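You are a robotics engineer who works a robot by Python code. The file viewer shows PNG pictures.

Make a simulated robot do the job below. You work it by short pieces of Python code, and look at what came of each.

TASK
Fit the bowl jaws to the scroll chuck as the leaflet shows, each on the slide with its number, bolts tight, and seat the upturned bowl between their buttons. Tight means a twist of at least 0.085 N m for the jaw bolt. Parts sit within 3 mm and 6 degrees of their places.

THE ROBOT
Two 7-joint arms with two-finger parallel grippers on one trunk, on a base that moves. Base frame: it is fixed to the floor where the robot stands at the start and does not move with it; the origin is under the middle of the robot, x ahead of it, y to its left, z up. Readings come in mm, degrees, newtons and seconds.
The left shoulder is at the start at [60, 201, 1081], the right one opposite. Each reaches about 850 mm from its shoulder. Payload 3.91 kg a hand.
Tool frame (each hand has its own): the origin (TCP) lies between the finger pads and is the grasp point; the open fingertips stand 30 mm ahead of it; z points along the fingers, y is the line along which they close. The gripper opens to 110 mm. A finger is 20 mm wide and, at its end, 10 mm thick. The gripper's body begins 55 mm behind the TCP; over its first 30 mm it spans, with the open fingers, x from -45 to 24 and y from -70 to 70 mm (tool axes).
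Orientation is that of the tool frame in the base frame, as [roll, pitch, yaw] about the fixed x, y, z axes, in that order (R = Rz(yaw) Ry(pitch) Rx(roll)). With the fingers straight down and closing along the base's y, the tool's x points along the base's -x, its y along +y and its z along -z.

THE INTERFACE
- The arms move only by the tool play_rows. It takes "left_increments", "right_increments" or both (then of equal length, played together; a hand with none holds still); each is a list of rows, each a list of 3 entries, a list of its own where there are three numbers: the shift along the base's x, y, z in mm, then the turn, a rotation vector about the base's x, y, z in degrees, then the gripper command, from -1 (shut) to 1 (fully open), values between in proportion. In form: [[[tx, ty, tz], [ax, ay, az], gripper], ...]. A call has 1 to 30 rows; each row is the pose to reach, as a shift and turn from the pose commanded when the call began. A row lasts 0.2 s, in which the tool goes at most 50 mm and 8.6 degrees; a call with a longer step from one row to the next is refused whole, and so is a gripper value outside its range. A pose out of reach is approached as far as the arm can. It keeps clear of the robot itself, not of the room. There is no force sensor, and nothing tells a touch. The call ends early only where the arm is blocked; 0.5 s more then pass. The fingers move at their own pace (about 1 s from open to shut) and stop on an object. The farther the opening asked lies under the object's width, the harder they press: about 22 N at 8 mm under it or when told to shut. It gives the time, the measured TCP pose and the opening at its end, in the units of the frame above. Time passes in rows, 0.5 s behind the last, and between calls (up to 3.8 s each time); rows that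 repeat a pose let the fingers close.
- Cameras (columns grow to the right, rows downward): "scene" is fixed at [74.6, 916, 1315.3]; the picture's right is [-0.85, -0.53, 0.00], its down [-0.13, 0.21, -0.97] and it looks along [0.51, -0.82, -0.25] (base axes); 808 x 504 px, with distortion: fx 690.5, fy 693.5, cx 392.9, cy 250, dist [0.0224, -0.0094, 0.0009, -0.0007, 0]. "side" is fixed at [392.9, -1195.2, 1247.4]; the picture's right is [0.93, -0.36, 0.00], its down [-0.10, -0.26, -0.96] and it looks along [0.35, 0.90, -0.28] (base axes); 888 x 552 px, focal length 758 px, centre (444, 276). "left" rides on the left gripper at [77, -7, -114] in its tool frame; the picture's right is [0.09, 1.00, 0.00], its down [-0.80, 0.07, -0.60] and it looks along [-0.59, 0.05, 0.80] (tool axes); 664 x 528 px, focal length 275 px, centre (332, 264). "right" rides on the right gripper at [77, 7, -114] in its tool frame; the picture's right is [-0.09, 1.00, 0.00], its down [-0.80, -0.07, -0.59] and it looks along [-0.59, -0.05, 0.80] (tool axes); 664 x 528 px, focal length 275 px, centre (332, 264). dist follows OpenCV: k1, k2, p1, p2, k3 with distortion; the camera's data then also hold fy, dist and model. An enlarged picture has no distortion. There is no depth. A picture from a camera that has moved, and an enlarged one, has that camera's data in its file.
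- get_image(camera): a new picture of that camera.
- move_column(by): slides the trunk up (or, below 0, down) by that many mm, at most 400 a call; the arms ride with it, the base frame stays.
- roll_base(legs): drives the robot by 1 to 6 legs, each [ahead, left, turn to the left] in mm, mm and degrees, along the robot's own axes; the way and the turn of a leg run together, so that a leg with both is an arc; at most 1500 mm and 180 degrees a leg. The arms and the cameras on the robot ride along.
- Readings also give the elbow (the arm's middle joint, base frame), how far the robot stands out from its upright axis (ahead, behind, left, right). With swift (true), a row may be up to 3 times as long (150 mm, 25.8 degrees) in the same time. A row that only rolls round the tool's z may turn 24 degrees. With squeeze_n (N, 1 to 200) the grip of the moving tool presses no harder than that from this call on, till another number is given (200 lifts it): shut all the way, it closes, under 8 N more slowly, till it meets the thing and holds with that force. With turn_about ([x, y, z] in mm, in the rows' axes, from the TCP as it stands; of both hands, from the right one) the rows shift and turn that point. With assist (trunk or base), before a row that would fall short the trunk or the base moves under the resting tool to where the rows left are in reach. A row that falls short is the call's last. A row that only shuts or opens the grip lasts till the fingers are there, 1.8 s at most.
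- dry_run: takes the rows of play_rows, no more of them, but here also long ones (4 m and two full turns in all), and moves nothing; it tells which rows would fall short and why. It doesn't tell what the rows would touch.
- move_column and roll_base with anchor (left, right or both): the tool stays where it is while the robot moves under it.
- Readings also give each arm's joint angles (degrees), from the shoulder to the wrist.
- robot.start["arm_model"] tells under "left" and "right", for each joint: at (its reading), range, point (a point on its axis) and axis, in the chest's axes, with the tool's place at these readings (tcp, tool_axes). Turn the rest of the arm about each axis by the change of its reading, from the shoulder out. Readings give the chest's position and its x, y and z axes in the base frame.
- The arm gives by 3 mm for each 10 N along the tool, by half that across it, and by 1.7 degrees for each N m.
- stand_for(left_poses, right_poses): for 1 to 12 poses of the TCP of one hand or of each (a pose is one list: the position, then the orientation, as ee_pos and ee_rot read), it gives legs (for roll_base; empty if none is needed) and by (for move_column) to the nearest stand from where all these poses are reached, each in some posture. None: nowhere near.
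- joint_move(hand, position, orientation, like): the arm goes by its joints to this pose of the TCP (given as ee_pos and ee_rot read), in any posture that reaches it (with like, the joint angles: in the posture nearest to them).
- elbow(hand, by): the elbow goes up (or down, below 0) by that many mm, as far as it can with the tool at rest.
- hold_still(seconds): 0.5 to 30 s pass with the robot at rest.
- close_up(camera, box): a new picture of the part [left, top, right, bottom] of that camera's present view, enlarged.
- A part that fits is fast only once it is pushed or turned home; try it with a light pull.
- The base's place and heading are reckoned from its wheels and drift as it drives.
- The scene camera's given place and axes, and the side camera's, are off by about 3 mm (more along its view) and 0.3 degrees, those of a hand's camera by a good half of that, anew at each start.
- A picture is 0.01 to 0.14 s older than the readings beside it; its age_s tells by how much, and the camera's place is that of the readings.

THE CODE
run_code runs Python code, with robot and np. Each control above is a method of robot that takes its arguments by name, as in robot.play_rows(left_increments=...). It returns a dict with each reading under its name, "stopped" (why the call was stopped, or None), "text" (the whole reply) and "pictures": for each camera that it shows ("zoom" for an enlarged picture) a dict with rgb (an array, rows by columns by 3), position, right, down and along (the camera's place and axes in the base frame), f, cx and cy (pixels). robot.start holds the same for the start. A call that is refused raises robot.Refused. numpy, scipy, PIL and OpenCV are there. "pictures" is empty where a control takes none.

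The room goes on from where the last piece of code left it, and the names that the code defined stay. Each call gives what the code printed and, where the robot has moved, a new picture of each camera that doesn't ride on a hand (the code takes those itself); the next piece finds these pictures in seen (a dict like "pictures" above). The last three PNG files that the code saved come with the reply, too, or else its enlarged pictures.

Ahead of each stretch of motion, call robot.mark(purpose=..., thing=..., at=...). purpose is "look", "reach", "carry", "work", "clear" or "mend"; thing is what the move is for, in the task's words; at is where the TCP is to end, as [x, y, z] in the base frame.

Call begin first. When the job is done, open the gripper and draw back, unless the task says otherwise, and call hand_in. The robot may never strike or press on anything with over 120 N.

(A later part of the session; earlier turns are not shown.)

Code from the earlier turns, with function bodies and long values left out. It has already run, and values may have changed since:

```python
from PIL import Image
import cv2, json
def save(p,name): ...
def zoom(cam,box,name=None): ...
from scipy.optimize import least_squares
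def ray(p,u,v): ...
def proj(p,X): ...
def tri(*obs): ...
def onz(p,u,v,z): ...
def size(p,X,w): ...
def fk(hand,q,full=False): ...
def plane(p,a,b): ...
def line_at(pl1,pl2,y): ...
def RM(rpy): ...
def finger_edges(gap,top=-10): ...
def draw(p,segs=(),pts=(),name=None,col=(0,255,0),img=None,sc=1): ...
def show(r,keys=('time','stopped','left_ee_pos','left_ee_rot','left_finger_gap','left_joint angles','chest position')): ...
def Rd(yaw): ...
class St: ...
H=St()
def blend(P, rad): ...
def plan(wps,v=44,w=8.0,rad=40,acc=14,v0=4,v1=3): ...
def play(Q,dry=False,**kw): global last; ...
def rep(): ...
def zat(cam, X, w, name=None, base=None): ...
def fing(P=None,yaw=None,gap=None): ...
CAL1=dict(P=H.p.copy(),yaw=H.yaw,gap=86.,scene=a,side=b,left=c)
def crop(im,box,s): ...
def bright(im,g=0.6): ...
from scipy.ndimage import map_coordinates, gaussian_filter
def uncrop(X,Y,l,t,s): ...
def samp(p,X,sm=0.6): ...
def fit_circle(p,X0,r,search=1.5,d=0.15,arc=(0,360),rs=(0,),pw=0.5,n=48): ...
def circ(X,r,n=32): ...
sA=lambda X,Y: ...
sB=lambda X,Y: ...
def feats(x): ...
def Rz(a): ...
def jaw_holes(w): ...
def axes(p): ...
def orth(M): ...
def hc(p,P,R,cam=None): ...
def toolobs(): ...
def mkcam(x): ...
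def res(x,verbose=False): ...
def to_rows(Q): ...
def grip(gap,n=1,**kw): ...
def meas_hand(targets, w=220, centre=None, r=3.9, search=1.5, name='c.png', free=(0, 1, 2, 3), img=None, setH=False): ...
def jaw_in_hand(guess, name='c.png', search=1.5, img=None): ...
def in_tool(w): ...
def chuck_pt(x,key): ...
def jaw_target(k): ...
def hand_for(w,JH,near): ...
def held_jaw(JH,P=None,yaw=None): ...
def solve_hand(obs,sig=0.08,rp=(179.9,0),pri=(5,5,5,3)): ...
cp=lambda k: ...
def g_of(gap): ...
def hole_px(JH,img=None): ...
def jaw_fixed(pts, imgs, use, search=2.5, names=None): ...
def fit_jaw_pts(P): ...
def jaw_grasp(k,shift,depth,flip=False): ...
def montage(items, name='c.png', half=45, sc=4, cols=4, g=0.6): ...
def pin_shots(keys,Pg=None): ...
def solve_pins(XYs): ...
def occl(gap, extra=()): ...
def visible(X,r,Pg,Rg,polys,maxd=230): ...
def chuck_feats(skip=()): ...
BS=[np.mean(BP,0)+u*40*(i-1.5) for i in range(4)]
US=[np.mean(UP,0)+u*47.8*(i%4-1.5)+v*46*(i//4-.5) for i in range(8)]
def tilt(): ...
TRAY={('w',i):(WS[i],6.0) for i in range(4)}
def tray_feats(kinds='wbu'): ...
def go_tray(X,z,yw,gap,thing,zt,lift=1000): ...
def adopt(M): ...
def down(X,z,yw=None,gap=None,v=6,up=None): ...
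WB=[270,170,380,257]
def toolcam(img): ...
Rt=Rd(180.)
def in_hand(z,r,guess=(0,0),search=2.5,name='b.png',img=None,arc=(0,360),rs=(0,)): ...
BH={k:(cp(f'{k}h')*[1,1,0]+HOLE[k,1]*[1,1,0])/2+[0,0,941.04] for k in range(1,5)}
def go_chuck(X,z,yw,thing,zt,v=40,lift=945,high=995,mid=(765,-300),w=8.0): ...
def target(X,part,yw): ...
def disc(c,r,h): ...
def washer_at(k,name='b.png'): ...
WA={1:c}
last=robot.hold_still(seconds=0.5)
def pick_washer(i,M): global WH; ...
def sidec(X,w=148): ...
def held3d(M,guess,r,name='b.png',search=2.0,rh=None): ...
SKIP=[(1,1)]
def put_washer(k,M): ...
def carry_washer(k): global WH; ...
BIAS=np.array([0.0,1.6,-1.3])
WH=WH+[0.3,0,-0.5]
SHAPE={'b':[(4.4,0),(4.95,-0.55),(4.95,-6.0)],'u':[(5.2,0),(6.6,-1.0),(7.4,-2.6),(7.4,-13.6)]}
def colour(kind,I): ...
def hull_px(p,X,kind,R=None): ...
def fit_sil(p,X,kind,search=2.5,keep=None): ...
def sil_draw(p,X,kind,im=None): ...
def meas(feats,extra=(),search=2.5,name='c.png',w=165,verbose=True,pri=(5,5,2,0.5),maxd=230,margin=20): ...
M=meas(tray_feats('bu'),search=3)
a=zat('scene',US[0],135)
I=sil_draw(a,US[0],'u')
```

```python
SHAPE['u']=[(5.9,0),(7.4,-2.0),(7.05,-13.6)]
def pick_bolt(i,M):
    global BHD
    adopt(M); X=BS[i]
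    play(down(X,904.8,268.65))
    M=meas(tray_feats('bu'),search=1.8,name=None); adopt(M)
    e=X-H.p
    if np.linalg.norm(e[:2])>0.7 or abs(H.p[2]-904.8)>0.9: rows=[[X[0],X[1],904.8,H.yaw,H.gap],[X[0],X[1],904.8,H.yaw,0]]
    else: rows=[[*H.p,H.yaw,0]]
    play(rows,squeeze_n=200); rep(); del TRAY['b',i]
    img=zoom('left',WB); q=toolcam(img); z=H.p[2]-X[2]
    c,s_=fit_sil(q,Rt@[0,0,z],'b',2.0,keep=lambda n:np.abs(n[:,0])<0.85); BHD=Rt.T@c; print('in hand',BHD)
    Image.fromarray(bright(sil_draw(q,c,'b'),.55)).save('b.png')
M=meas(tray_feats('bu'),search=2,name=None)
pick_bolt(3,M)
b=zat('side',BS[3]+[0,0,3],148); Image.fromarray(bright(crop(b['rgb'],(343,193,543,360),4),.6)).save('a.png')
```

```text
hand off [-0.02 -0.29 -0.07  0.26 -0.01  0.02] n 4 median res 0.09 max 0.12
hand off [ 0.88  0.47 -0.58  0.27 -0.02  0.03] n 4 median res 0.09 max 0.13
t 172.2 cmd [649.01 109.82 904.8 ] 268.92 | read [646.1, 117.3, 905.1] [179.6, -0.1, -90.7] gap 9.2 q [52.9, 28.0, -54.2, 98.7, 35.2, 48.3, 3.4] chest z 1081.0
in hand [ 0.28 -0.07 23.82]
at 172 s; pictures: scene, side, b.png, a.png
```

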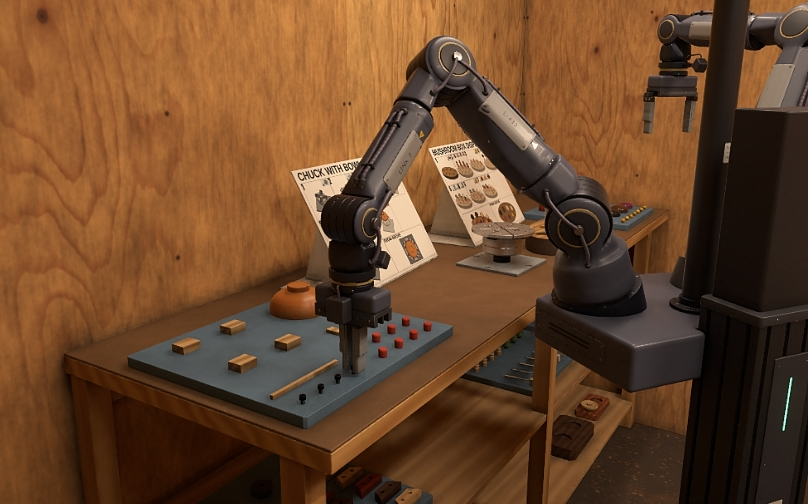

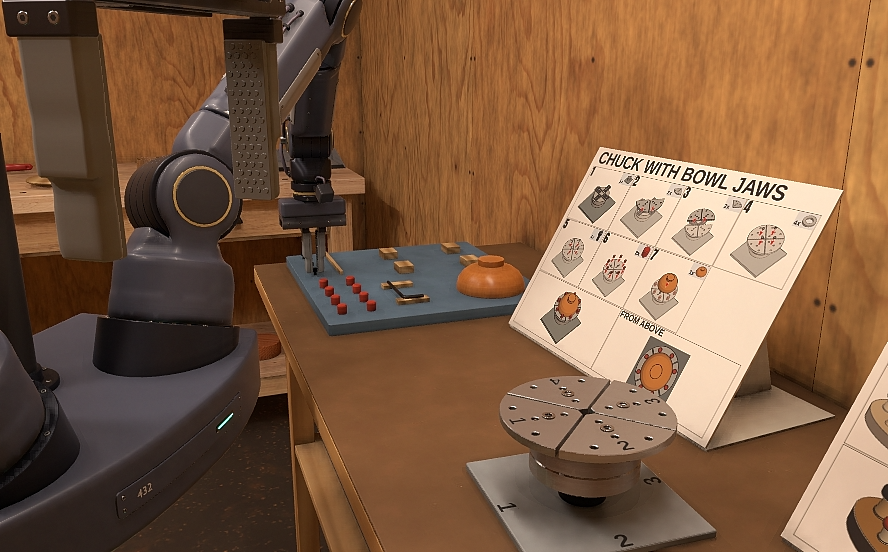

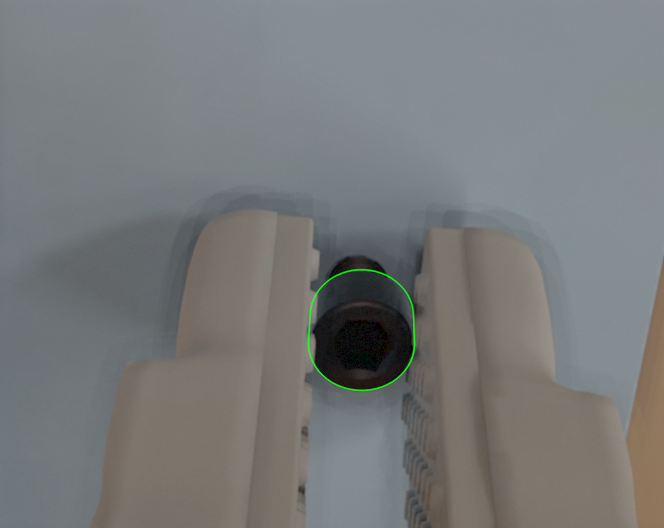

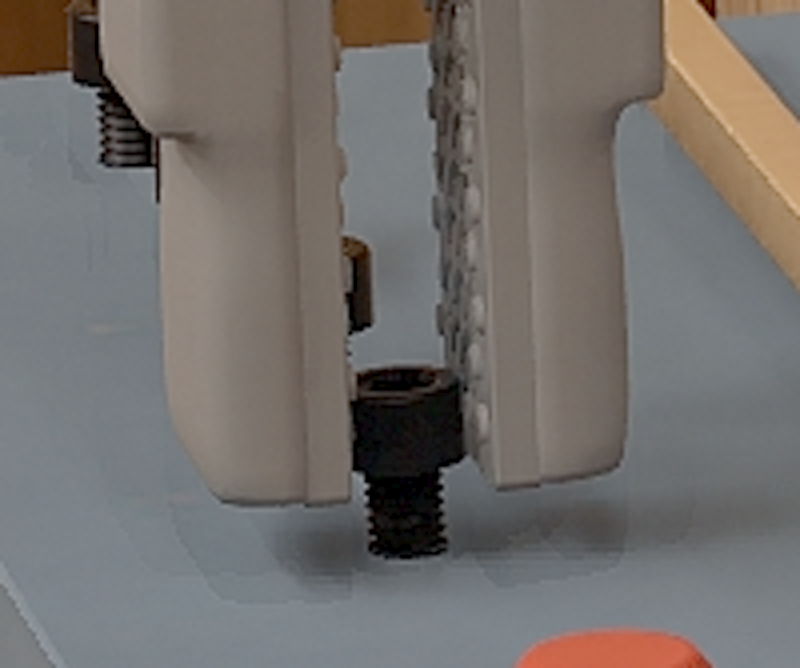

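```python
H.p=H.p+BIAS
k=2; T=target(BH[k],BHD,300)
go_chuck(T,998,300,'jaw bolt',982,v=42,lift=950,high=1010)
def bolt_extra(t,L=17): return [disc(t,5,6)+disc(t+[0,0,6],3,L)]
M=meas(chuck_feats(SKIP),extra=bolt_extra(BHD),name=None,search=3)
X=M.P+M.R@(BHD+[0,0,12])
b=sidec(X); a=zat('scene',X,135); h=hc(zoom('left',[270,150,380,237]),M.P,M.R)
axis=[np.array([M.P+M.R@BHD,M.P+M.R@(BHD+[0,0,22])])]
Image.fromarray(bright(crop(draw(b,axis),(324,156,564,426),3),.6)).save('a.png')
Image.fromarray(bright(crop(draw(a,axis),(344,183,464,333),5),.6)).save('b.png')
Image.fromarray(bright(draw(h,axis),.6)).save('c.png')
```

```text
every row is in reach
26
t 178.0 cmd [ 732.77 -699.17  998.  ] 300.0 | read [740.9, -693.3, 999.2] [179.4, 0.0, -59.5] gap 8.7 q [-41.2, 60.5, -37.2, 61.5, 14.0, 71.5, 168.0] chest z 1081.3
hand off [-2.54 -1.62 -0.04 -0.56 -0.05  0.01] n 8 median res 0.09 max 0.19
at 178 s; pictures: scene, side, a.png, b.png, c.png
```

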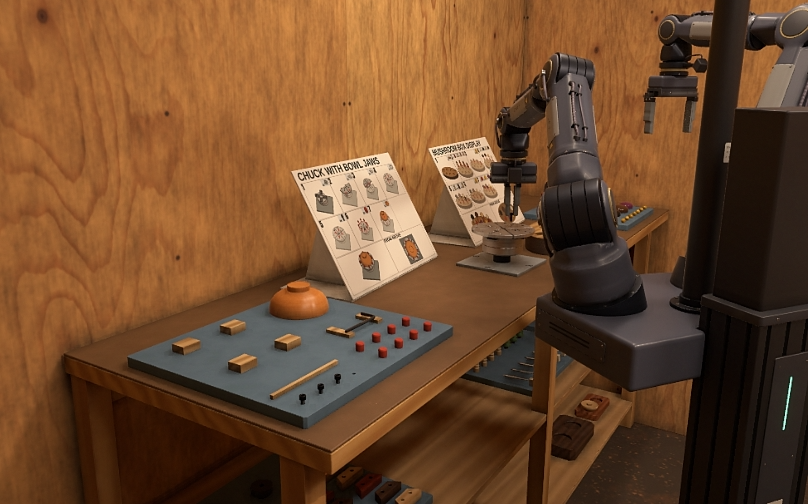

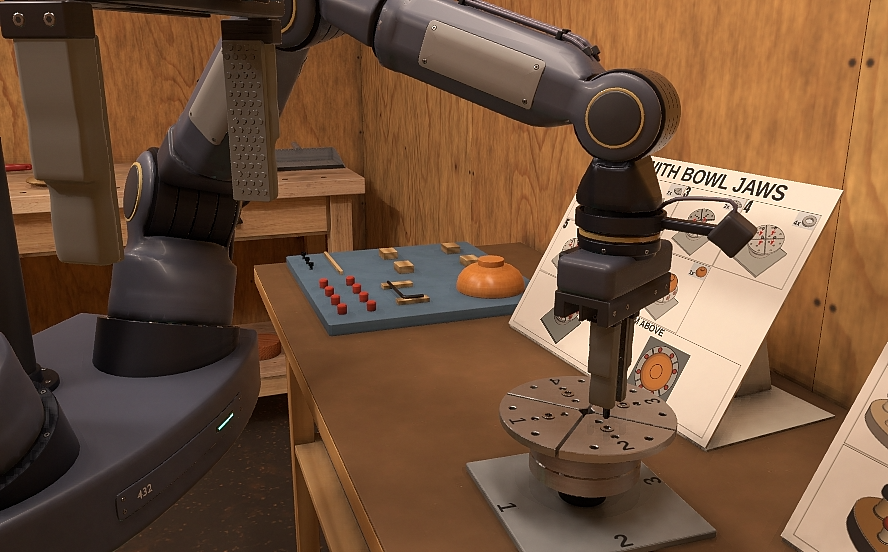

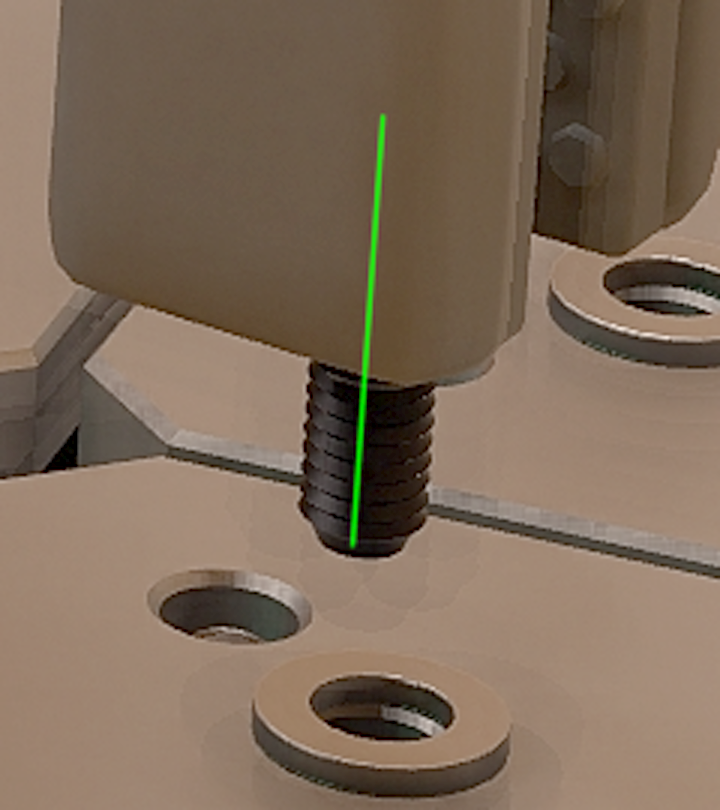

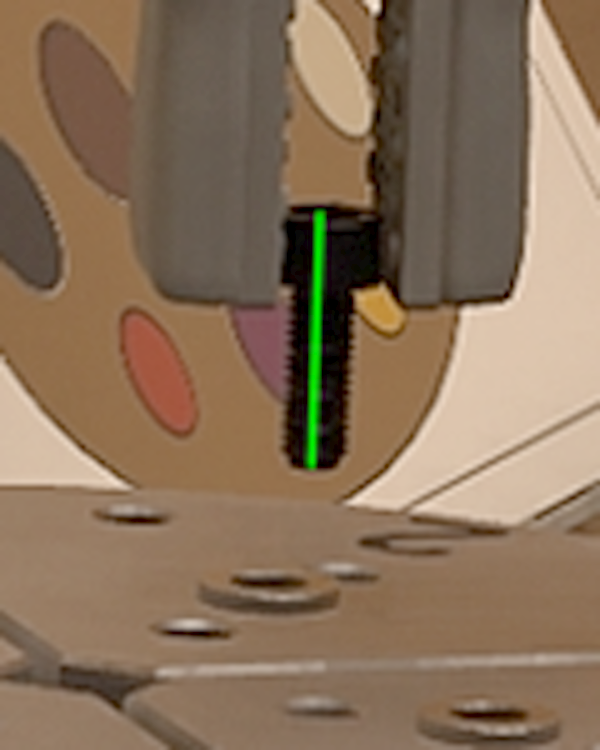

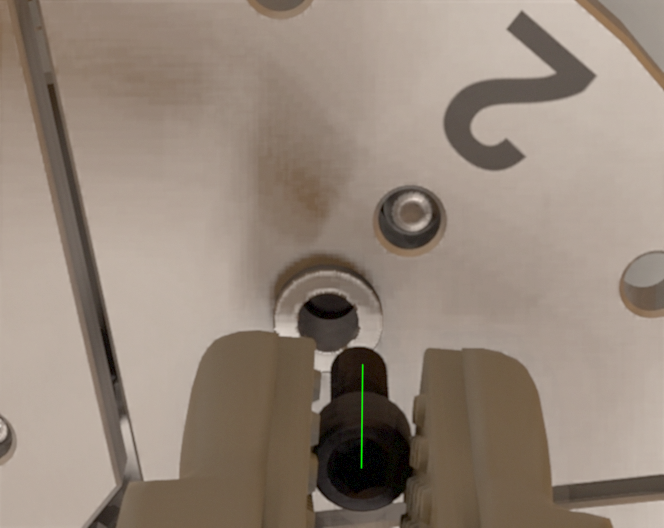

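```python
SHAPE['t']=[(2.2,0),(2.95,1.2),(2.95,5.5)]
def scenec(X,w=135):
    q=dict(zat('scene',X,w)); q['position']=q['position']-0.42*q['down']-0.2*q['right']; return q
def tip3d(M,guess,kind='t',name='b.png',use='hsc'):
    X=M.P+M.R@guess; V={'h':hc(zoom('left',[270,150,380,237]),M.P,M.R),'s':sidec(X),'c':scenec(X)}
    K={'h':lambda n:n[:,1]<0.15,'s':lambda n:n[:,1]>-0.2,'c':lambda n:n[:,1]>-0.2}
    for it in range(2):
        obs=[(V[v],*proj(V[v],fit_sil(V[v],X,kind,1.8 if it==0 else 0.7,keep=K[v])[0])) for v in use]
        X,e=tri(*obs)
    T=[]
    for v,s in(('h',2),('s',3),('c',6)):
        u,w=proj(V[v],X).round().astype(int); hh=180//s; im=cv2.copyMakeBorder(sil_draw(V[v],X,kind),200,200,200,200,cv2.BORDER_CONSTANT)
        T.append(crop(im,(u+200-hh,w+200-hh,u+200+hh,w+200+hh),s))
    if name: Image.fromarray(bright(np.hstack(T),.6)).save(name)
    t=M.R.T@(X-M.P); print('tip',X,'in tool',t,'miss',e); return X,t
TIP,TH=tip3d(M,BHD+[0,0,21.8])
print('to washer',WA[2]-TIP,'to hole',BH[2]-TIP)
```

```text
tip [ 730.32 -701.22  952.93] in tool [ 0.43 -0.28 45.03] miss [0.26, 0.24, 0.21]
to washer [  3.02   1.85 -10.29] to hole [  2.66   1.85 -11.89]
at 178 s; pictures: b.png
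```

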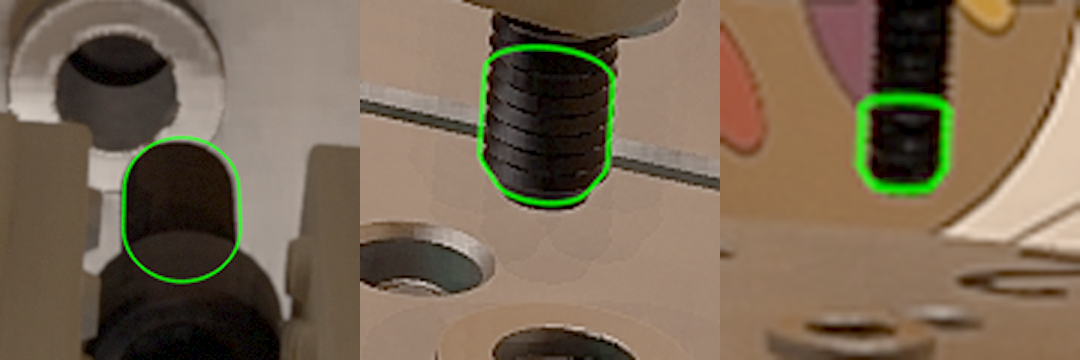

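```python
adopt(M); aim=(WA[2]*.6+BH[2]*.4)
T=H.p+(aim-TIP); T[2]=H.p[2]+(944.2-TIP[2])
play(down(T,T[2])); rep()
M=meas(chuck_feats(SKIP),extra=bolt_extra(BHD),name=None,search=2)
TIP,TH=tip3d(M,TH); print('to washer',WA[2]-TIP,'to hole',BH[2]-TIP)
```

```text
t 179.7 cmd [ 733.11 -698.93  989.23] 299.44 | read [743.0, -690.7, 990.4] [179.4, 0.0, -59.5] gap 8.7 q [-40.6, 60.8, -37.1, 62.4, 14.1, 70.2, 167.4] chest z 1081.3
hand off [ 0.4   1.46  0.2  -0.06 -0.04  0.01] n 7 median res 0.09 max 0.16
tip [ 733.62 -697.96  944.45] in tool [ 0.48 -0.28 44.99] miss [0.3, 0.29, 0.22]
to washer [-0.28 -1.42 -1.81] to hole [-0.64 -1.42 -3.41]
at 180 s; pictures: scene, side, b.png
```

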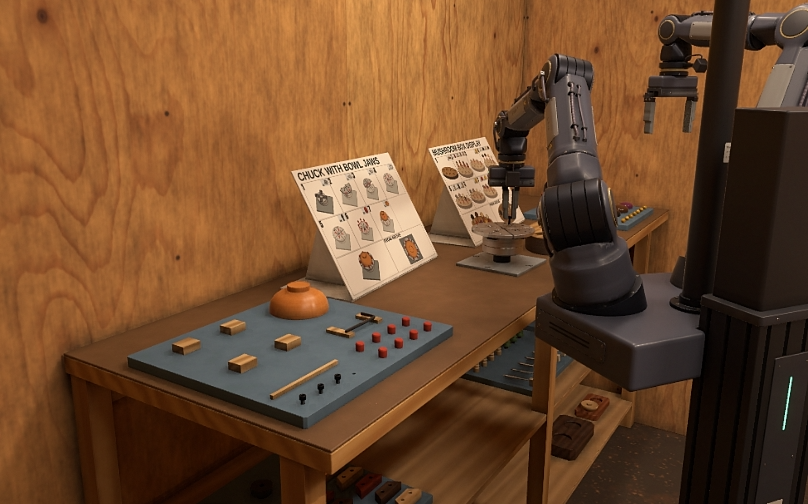

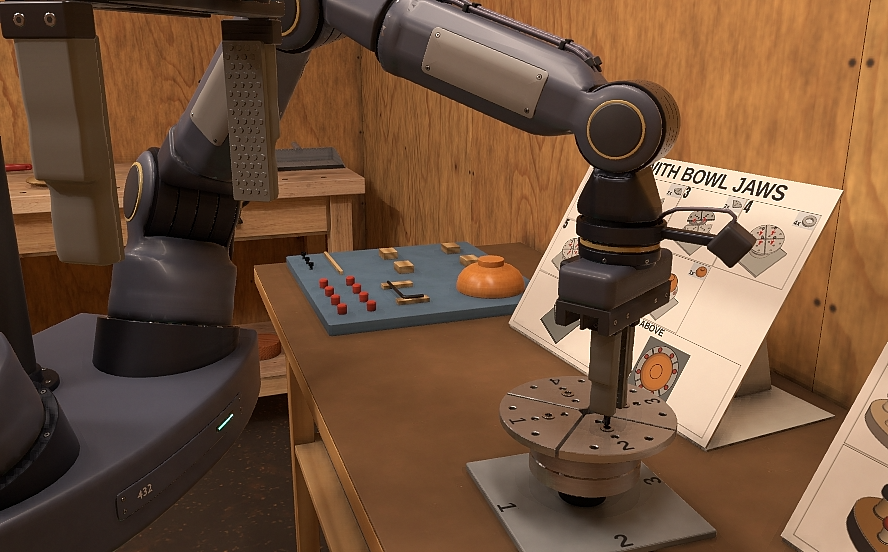

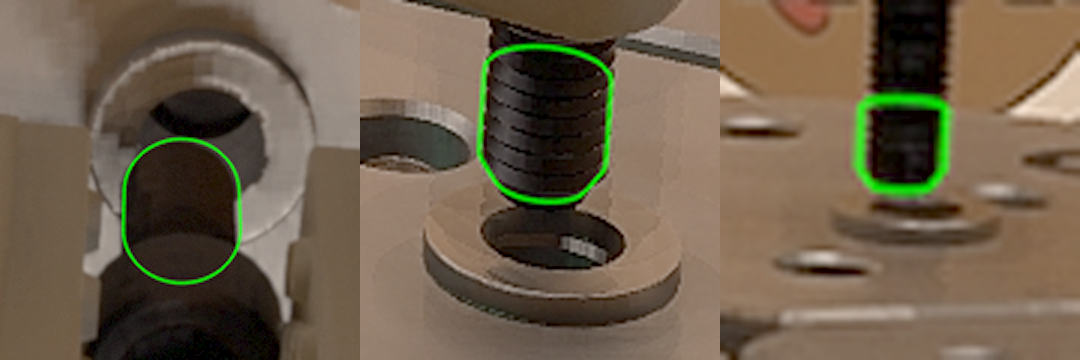

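```python
def blend_in(M,g=0.55): H.p=H.p+g*M.x[:3]; H.yaw+=g*M.x[3]
blend_in(M,0.7)
off=TIP-M.P
T=aim-off; T[2]=940.8-off[2]
play([[T[0],T[1],T[2]+2.6,H.yaw,0],[T[0],T[1],T[2]+1.3,H.yaw,0],[T[0],T[1],T[2],H.yaw,0]]); rep()
M=meas(chuck_feats(SKIP),extra=bolt_extra(BHD),name=None,search=2)
print('tip by hand',M.P+M.R@TH-BH[2])
def views(M,X,name='b.png'):
    V={'h':hc(zoom('left',[270,150,380,237]),M.P,M.R),'s':sidec(X),'c':scenec(X)}; T=[]
    for v,s in(('h',2),('s',3),('c',6)):
        u,w=proj(V[v],X).round().astype(int); hh=240//s; im=cv2.copyMakeBorder(V[v]['rgb'],200,200,200,200,cv2.BORDER_CONSTANT)
        T.append(crop(im,(u+200-hh,w+200-hh,u+200+hh,w+200+hh),s))
    Image.fromarray(bright(np.hstack(T),.6)).save(name); return V
V=views(M,BH[2]+[0,0,6])
```

```text
t 180.7 cmd [ 733.08 -698.89  985.79] 299.4 | read [743.4, -691.4, 987.3] [179.5, 0.0, -59.5] gap 8.7 q [-40.4, 61.3, -37.0, 62.0, 14.2, 70.0, 167.4] chest z 1081.3
hand off [ 0.83 -0.32  0.15 -0.03 -0.05  0.01] n 7 median res 0.09 max 0.17
tip by hand [ 1.09 -0.3  -0.09]
at 181 s; pictures: scene, side, b.png
```

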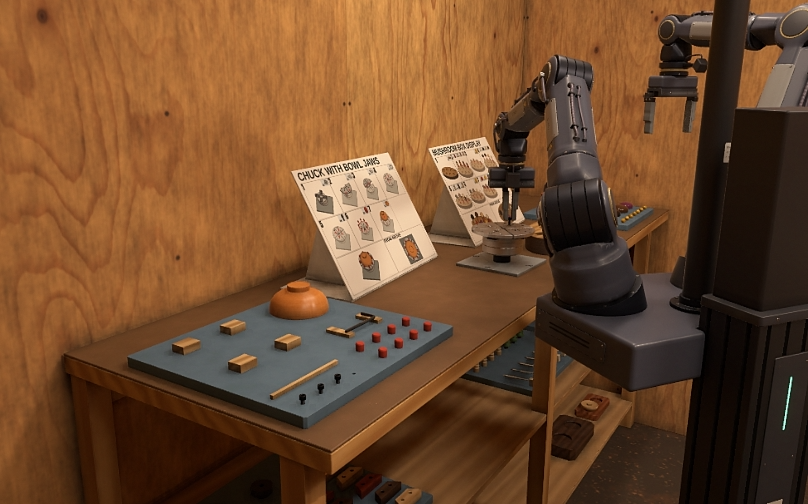

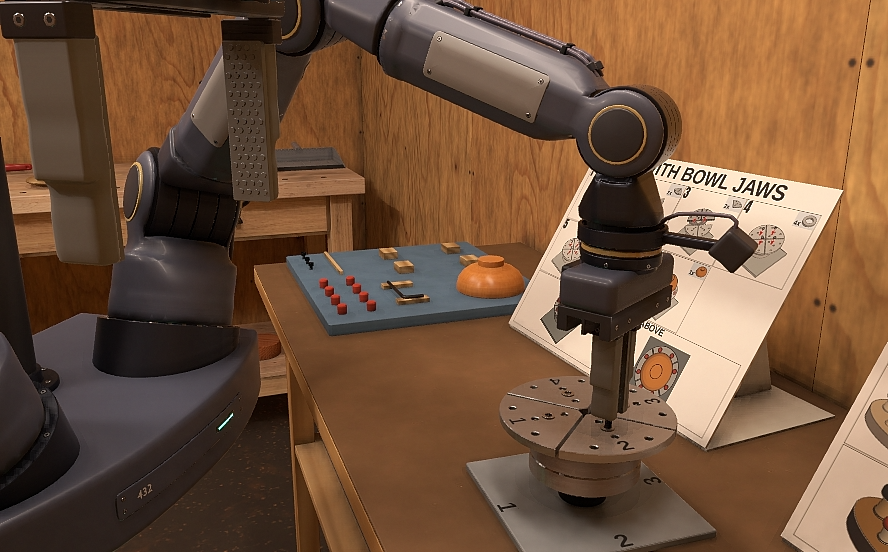

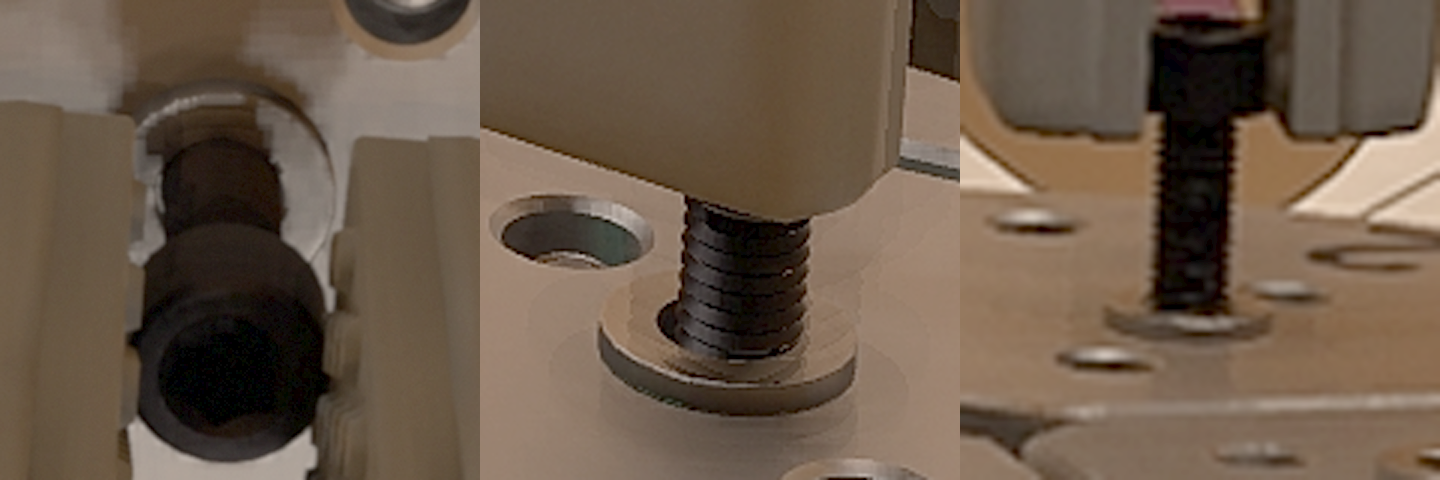

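```python
def head_in_hand(guess,name=None):
    q=toolcam(zoom('left',WB)); c,s_=fit_sil(q,Rt@guess,'b',2.0,keep=lambda n:n[:,1]>0.3)
    if name: Image.fromarray(bright(sil_draw(q,c,'b'),.55)).save(name)
    return Rt.T@c
print('head',head_in_hand(BHD),'was',BHD)
blend_in(M,0.6)
ax=cp(f'{k}h'); aim=BH[k]*.5+ax*.5
T=aim-off; z0=H.p[2]; z1=933.0-off[2]
play([[T[0],T[1],z,H.yaw,0] for z in np.linspace(z0-0.8,z1,5)]); rep()
M=meas(chuck_feats(SKIP),extra=bolt_extra(BHD),name=None,search=2)
print('tip by hand',M.P+M.R@TH-ax,'head',head_in_hand(BHD))
V=views(M,BH[2]+[0,0,6])
```

```text
head [ 0.28 -0.02 23.82] was [ 0.28 -0.07 23.82]
t 182.0 cmd [ 732.77 -699.07  977.99] 299.38 | read [743.1, -691.4, 978.5] [179.4, 0.0, -59.6] gap 8.7 q [-40.3, 61.8, -36.9, 62.7, 14.4, 68.9, 167.3] chest z 1081.3
hand off [ 0.46  0.04 -0.03 -0.02 -0.04  0.01] n 6 median res 0.1 max 0.17
tip by hand [ 0.56  0.22 -0.07] head [ 0.28 -0.07 23.82]
at 182 s; pictures: scene, side, b.png
```

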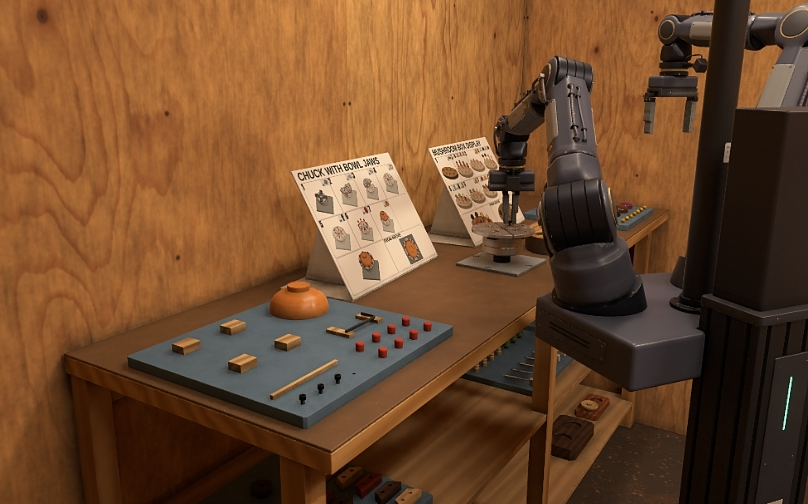

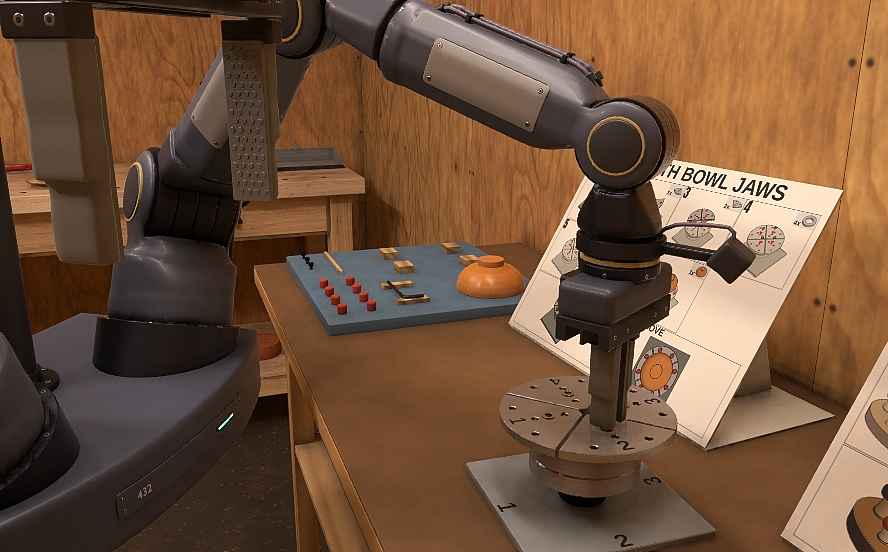

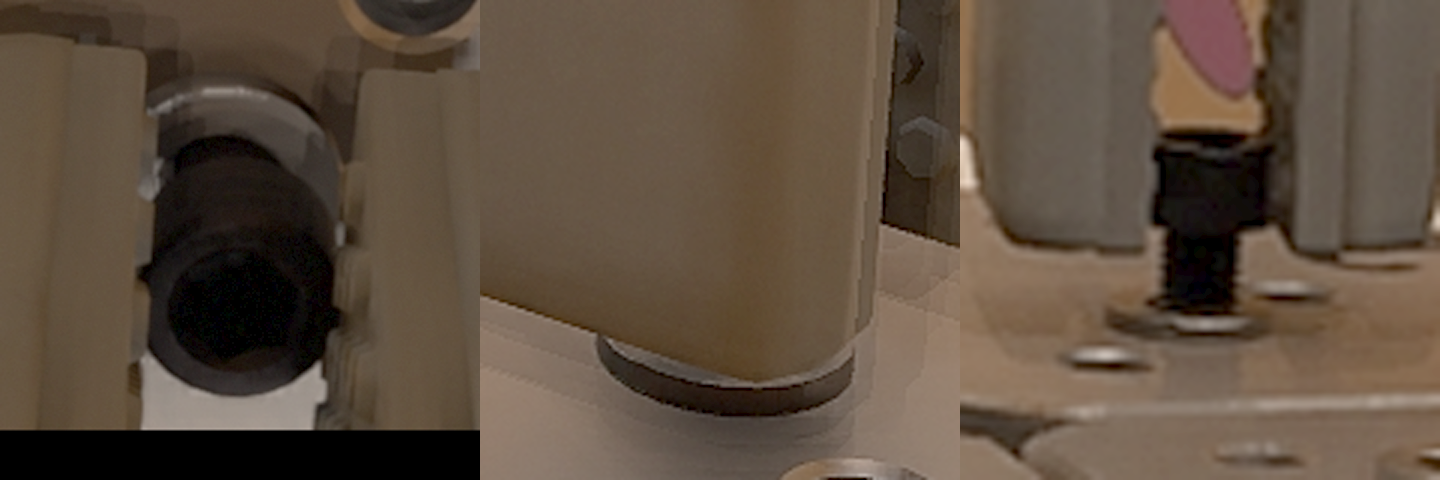

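```python
blend_in(M,0.5)
T=ax-off+[0,0.15,0]; z1=930.8-off[2]
robot.mark(purpose='work',thing='jaw bolt',at=[float(T[0]),float(T[1]),972])
play([[T[0],T[1],z1+1.0,H.yaw,0],[T[0],T[1],z1,H.yaw,0]]); rep()
M=meas(chuck_feats(SKIP),extra=bolt_extra(BHD),name=None,search=2)
print('tip by hand',M.P+M.R@TH-ax,'head',head_in_hand(BHD))
V=views(M,BH[2]+[0,0,6])
```

```text
t 182.5 cmd [ 732.67 -699.1   975.79] 299.37 | read [742.6, -692.1, 977.2] [179.4, 0.0, -59.6] gap 8.7 q [-40.3, 61.8, -36.8, 62.9, 14.5, 68.6, 167.2] chest z 1081.3
hand off [ 0.14  0.09  0.94 -0.02 -0.04  0.01] n 6 median res 0.09 max 0.16
tip by hand [ 0.14  0.24 -1.3 ] head [ 0.47 -0.12 23.82]
at 183 s; pictures: scene, side, b.png
```

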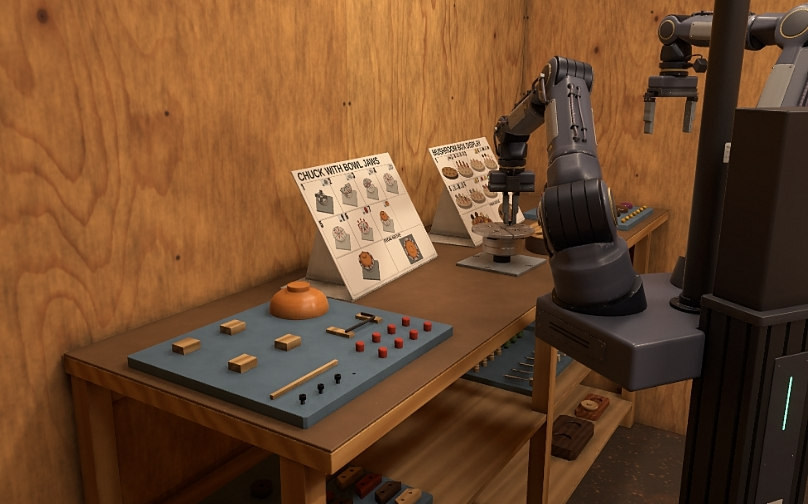

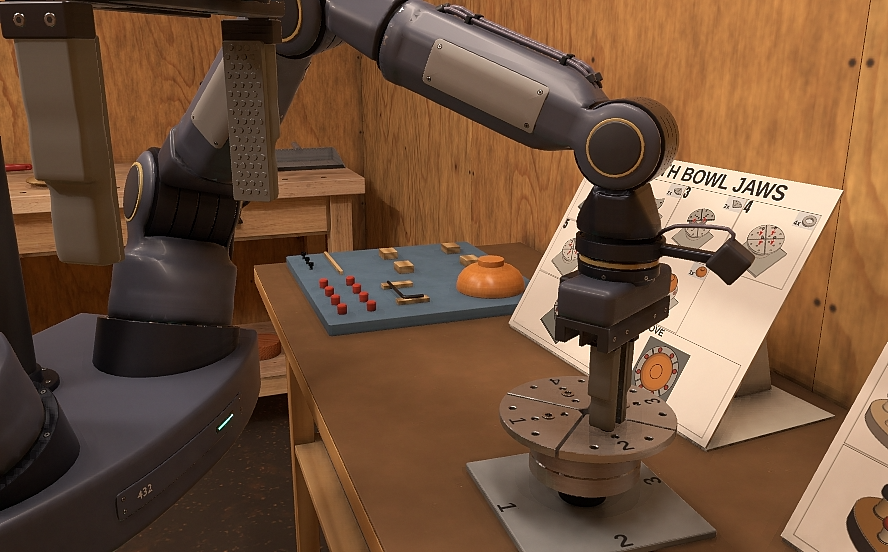

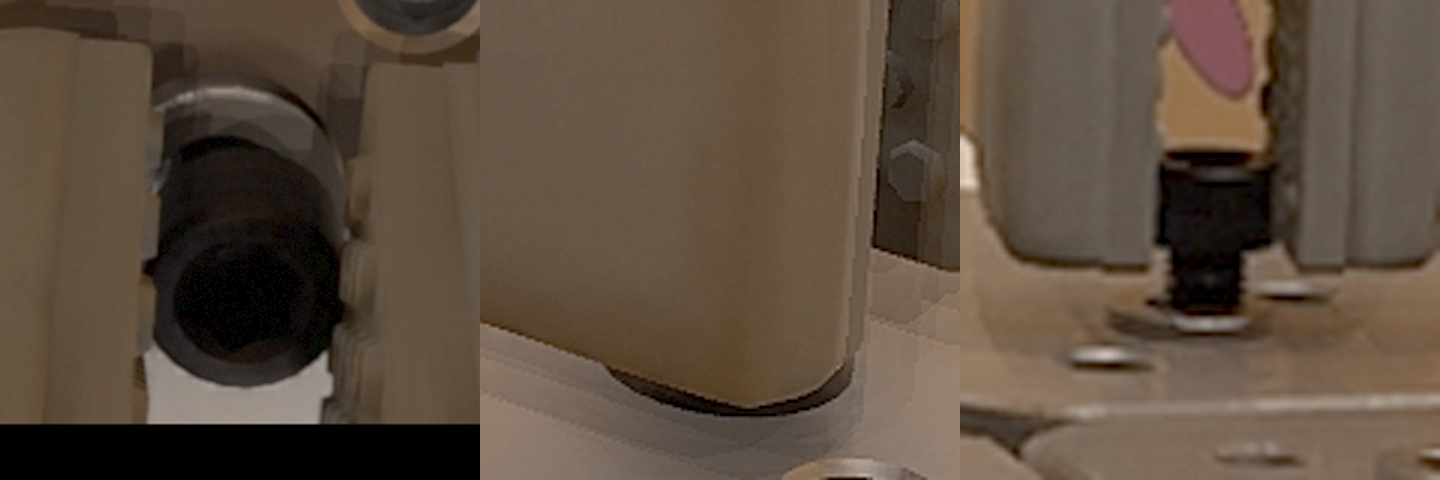

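```python
def roll_rows(P,y0,y1,gap,step=23.5):
    n=int(np.ceil(abs(y1-y0)/step)); return [[*P,y,gap] for y in np.linspace(y0,y1,n+1)[1:]]
P=H.p+[0,0,-0.7]
Q=[[*P,H.yaw-7,0]]+roll_rows(P,H.yaw-7,-28,0)
play(Q); rep()
def look_bolt(k,name='b.png',search=2.0):
    M=meas(chuck_feats(SKIP),extra=bolt_extra(BHD,8),name=None,search=search)
    V=views(M,BH[k]+[0,0,6],name); return M,V
M,V=look_bolt(2); print('tip by hand',M.P+M.R@TH-ax,'head',head_in_hand(BHD))
```

```text
t 186.0 cmd [ 732.67 -699.1   975.09] -28.0 | read [741.6, -691.6, 976.1] [179.5, -0.1, -27.2] gap 8.7 q [-8.7, 59.9, 29.2, 63.3, -44.3, 76.0, -129.7] chest z 1081.4
hand off [-0.07 -0.17  0.8  -0.17  0.01  0.02] n 8 median res 0.07 max 0.12
tip by hand [ 0.26  0.18 -2.14] head [ 0.39 -0.06 23.82]
at 186 s; pictures: scene, side, b.png
```

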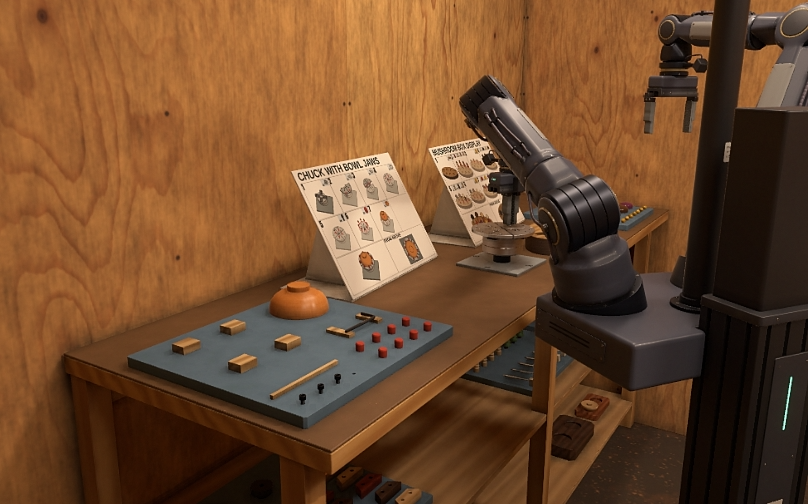

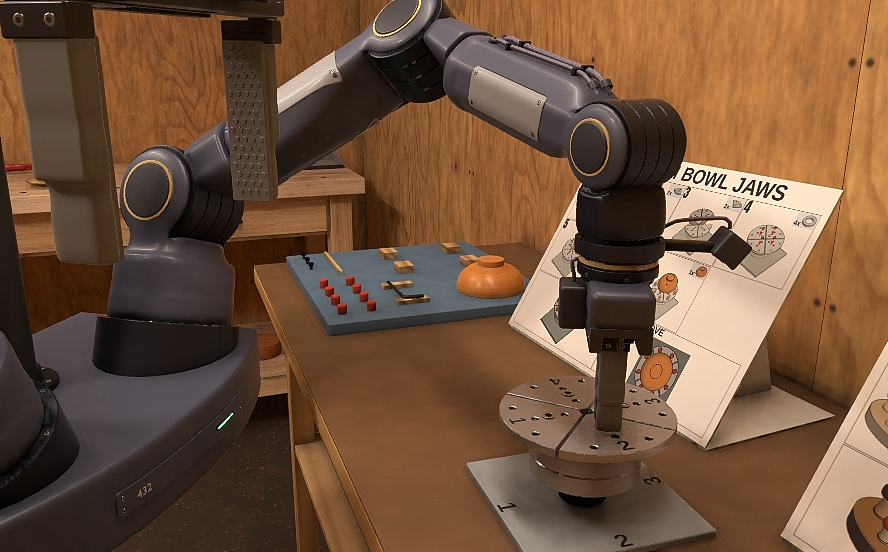

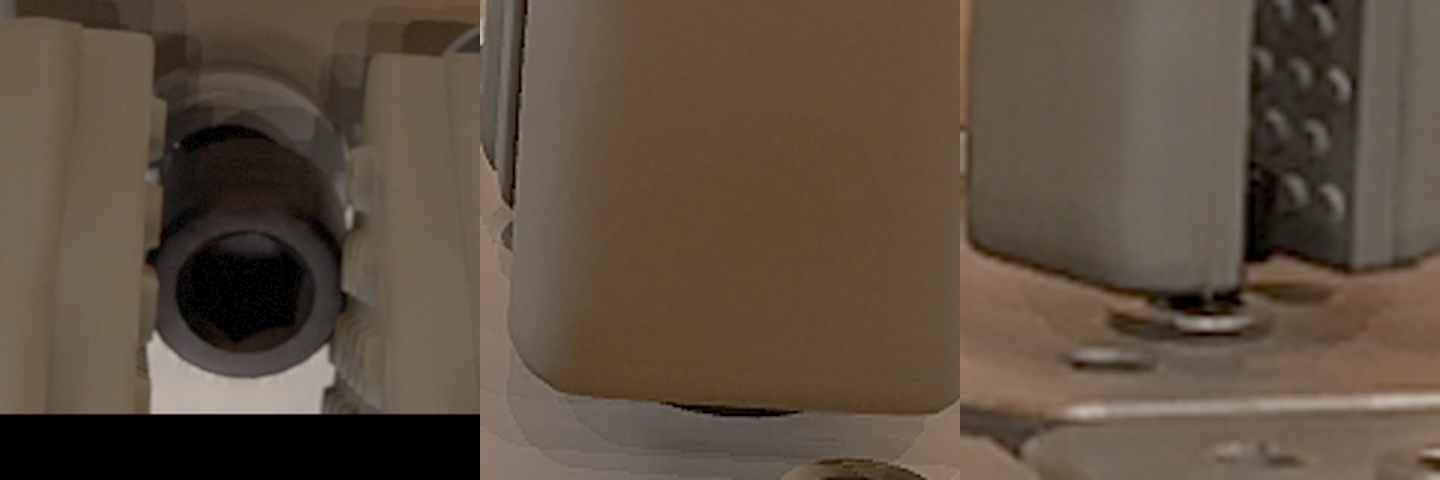

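```python
ZS=974.2
def unwind(k,y=300,gap=17,z=ZS):
    ax=cp(f'{k}h'); P=np.array([ax[0],ax[1],z])
    Q=[[*H.p,H.yaw,gap],[*P,H.yaw+7,gap]]+roll_rows(P,H.yaw+7,y,gap); play(Q)
def head_state(k,zguess,name='b.png',verbose=True):
    M=meas(chuck_feats(SKIP),extra=[disc([0,0,H.p[2]-zguess],5,8)],name=None,search=2,verbose=verbose)
    ax=cp(f'{k}h'); X=np.array([ax[0],ax[1],zguess]); h=hc(zoom('left',WB),M.P,M.R)
    c,_=fit_sil(h,X,'b',2.0,keep=lambda n:n[:,1]>0.0); o,d=ray(h,*proj(h,c))
    t=((ax-o)[:2]@d[:2])/(d[:2]@d[:2]); Xh=o+t*d
    # turn of the hex socket from the sixth harmonic of the brightness round it
    th=np.radians(np.arange(0,360,3)); tot=0
    for r in(2.5,2.6,2.7):
        I=np.log(samp(h,Xh+np.stack([r*np.cos(th),r*np.sin(th),0*th-0.3],1),1.0).sum(-1)+10); tot=tot+(-(I-I.mean())*np.exp(6j*th)).mean()
    ang=np.degrees(np.angle(tot))/6%60
    cs=scenec(Xh); c2,_=fit_sil(cs,Xh,'b',1.2,keep=lambda n:n[:,1]<-0.5); o,d=ray(cs,*proj(cs,c2)); t=((ax-o)[:2]@d[:2])/(d[:2]@d[:2]); zs=(o+t*d)[2]
    if name:
        u,w=proj(h,Xh).round().astype(int); A_=bright(crop(h['rgb'],(u-80,w-80,u+80,w+80),3),.4).copy()
        for j in range(6):
            a=np.radians(ang+60*j); e=proj(h,Xh+[3.6*np.cos(a),3.6*np.sin(a),0]); cv2.circle(A_,(int((e[0]-u+80.5)*3),int((e[1]-w+80.5)*3)),3,(0,255,0),-1)
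        u,w=proj(cs,Xh).round().astype(int); B_=bright(crop(cs['rgb'],(u-40,w-30,u+40,w+50),6),.6)
        sd=sidec(Xh); u,w=proj(sd,Xh).round().astype(int); C_=bright(crop(sd['rgb'],(u-80,w-60,u+80,w+100),3),.6)
        Image.fromarray(np.hstack([A_,B_,C_])).save(name)
    print(f'bolt {k}: head top z {Xh[2]:.2f} (scene {zs:.2f}), side miss {np.linalg.norm((Xh-ax)[:2]):.2f}, hex {ang:.1f} strength {abs(tot)/3:.3f}')
    return M,Xh,ang
unwind(2); rep()
M,Xh,ang=head_state(2,952.8)
```

```text
t 189.9 cmd [ 732.78 -699.73  974.2 ] 300.0 | read [743.6, -691.4, 975.7] [179.9, -0.2, -58.4] gap 16.5 q [-40.6, 62.1, -37.1, 63.1, 14.5, 68.1, 168.4] chest z 1081.2
hand off [ 0.77  0.31  0.31  0.42 -0.05  0.01] n 7 median res 0.08 max 0.15
bolt 2: head top z 952.24 (scene 951.77), side miss 0.25, hex 34.7 strength 0.042
at 190 s; pictures: scene, side, b.png
```

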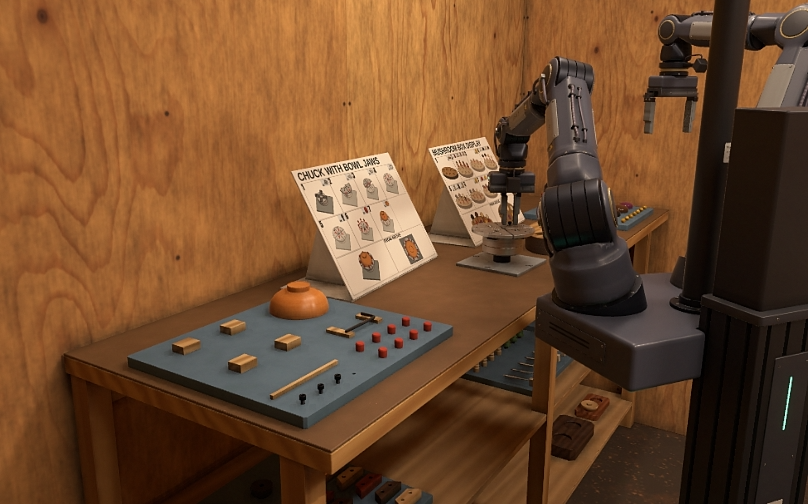

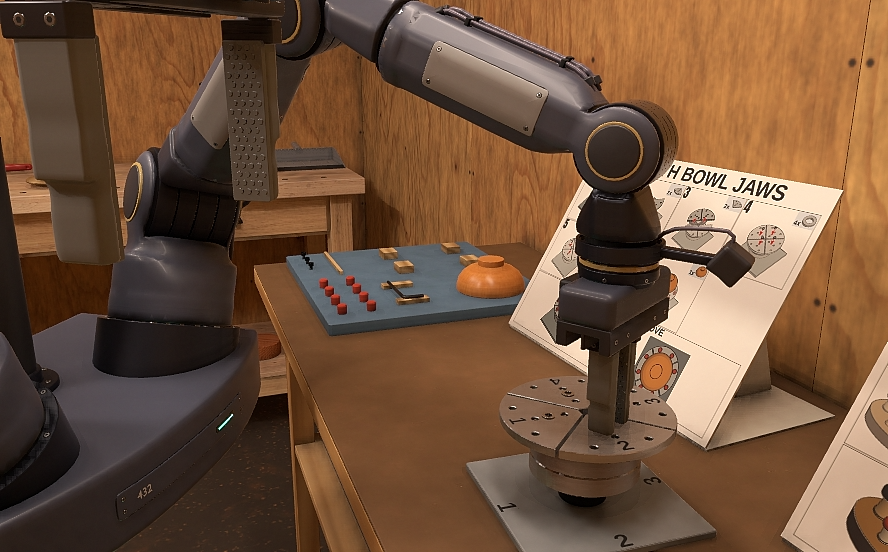

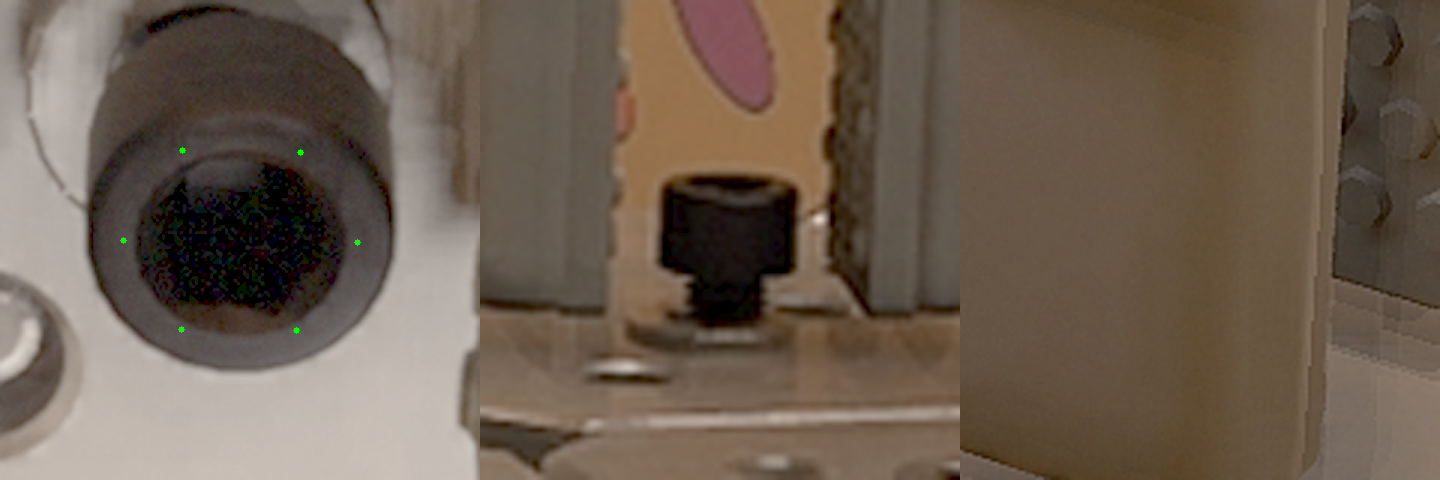

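```python
def stroke(y1=-60,feed=0.5):
    P=H.p+[0,0,-feed]
    Q=[[*H.p,H.yaw,0],[*P,H.yaw-7,0]]+roll_rows(P,H.yaw-7,y1,0); play(Q); rep()
def centre(M,g=0.3): H.p=H.p+g*M.x[:3]; H.yaw+=g*M.x[3]
z=Xh[2]
for n in range(2):
    centre(M); stroke(); unwind(2); z-=1.0
    M,Xh,ang=head_state(2,z,name='ab'[n]+'.png'); z=Xh[2]
```

```text
t 194.4 cmd [ 733.01 -699.64  973.79] -60.0 | read [743.4, -690.6, 975.5] [179.7, -0.1, -58.9] gap 8.7 q [-6.7, 61.1, 33.4, 63.2, -47.8, 77.5, -160.0] chest z 1081.5
hand off [ 0.42  0.3  -0.33 -0.01 -0.06  0.02] n 7 median res 0.09 max 0.14
bolt 2: head top z 951.24 (scene 950.85), side miss 0.25, hex 28.7 strength 0.070
t 203.3 cmd [ 732.91 -699.64  973.6 ] -60.0 | read [743.5, -691.1, 975.1] [179.9, -0.3, -58.8] gap 9.0 q [-6.7, 61.1, 33.6, 63.3, -48.2, 77.5, -159.5] chest z 1080.7
hand off [-0.49 -0.34  0.76  0.08 -0.06  0.02] n 7 median res 0.1 max 0.15
bolt 2: head top z 950.30 (scene 949.80), side miss 0.25, hex 25.4 strength 0.070
at 208 s; pictures: scene, side, a.png, b.png
```

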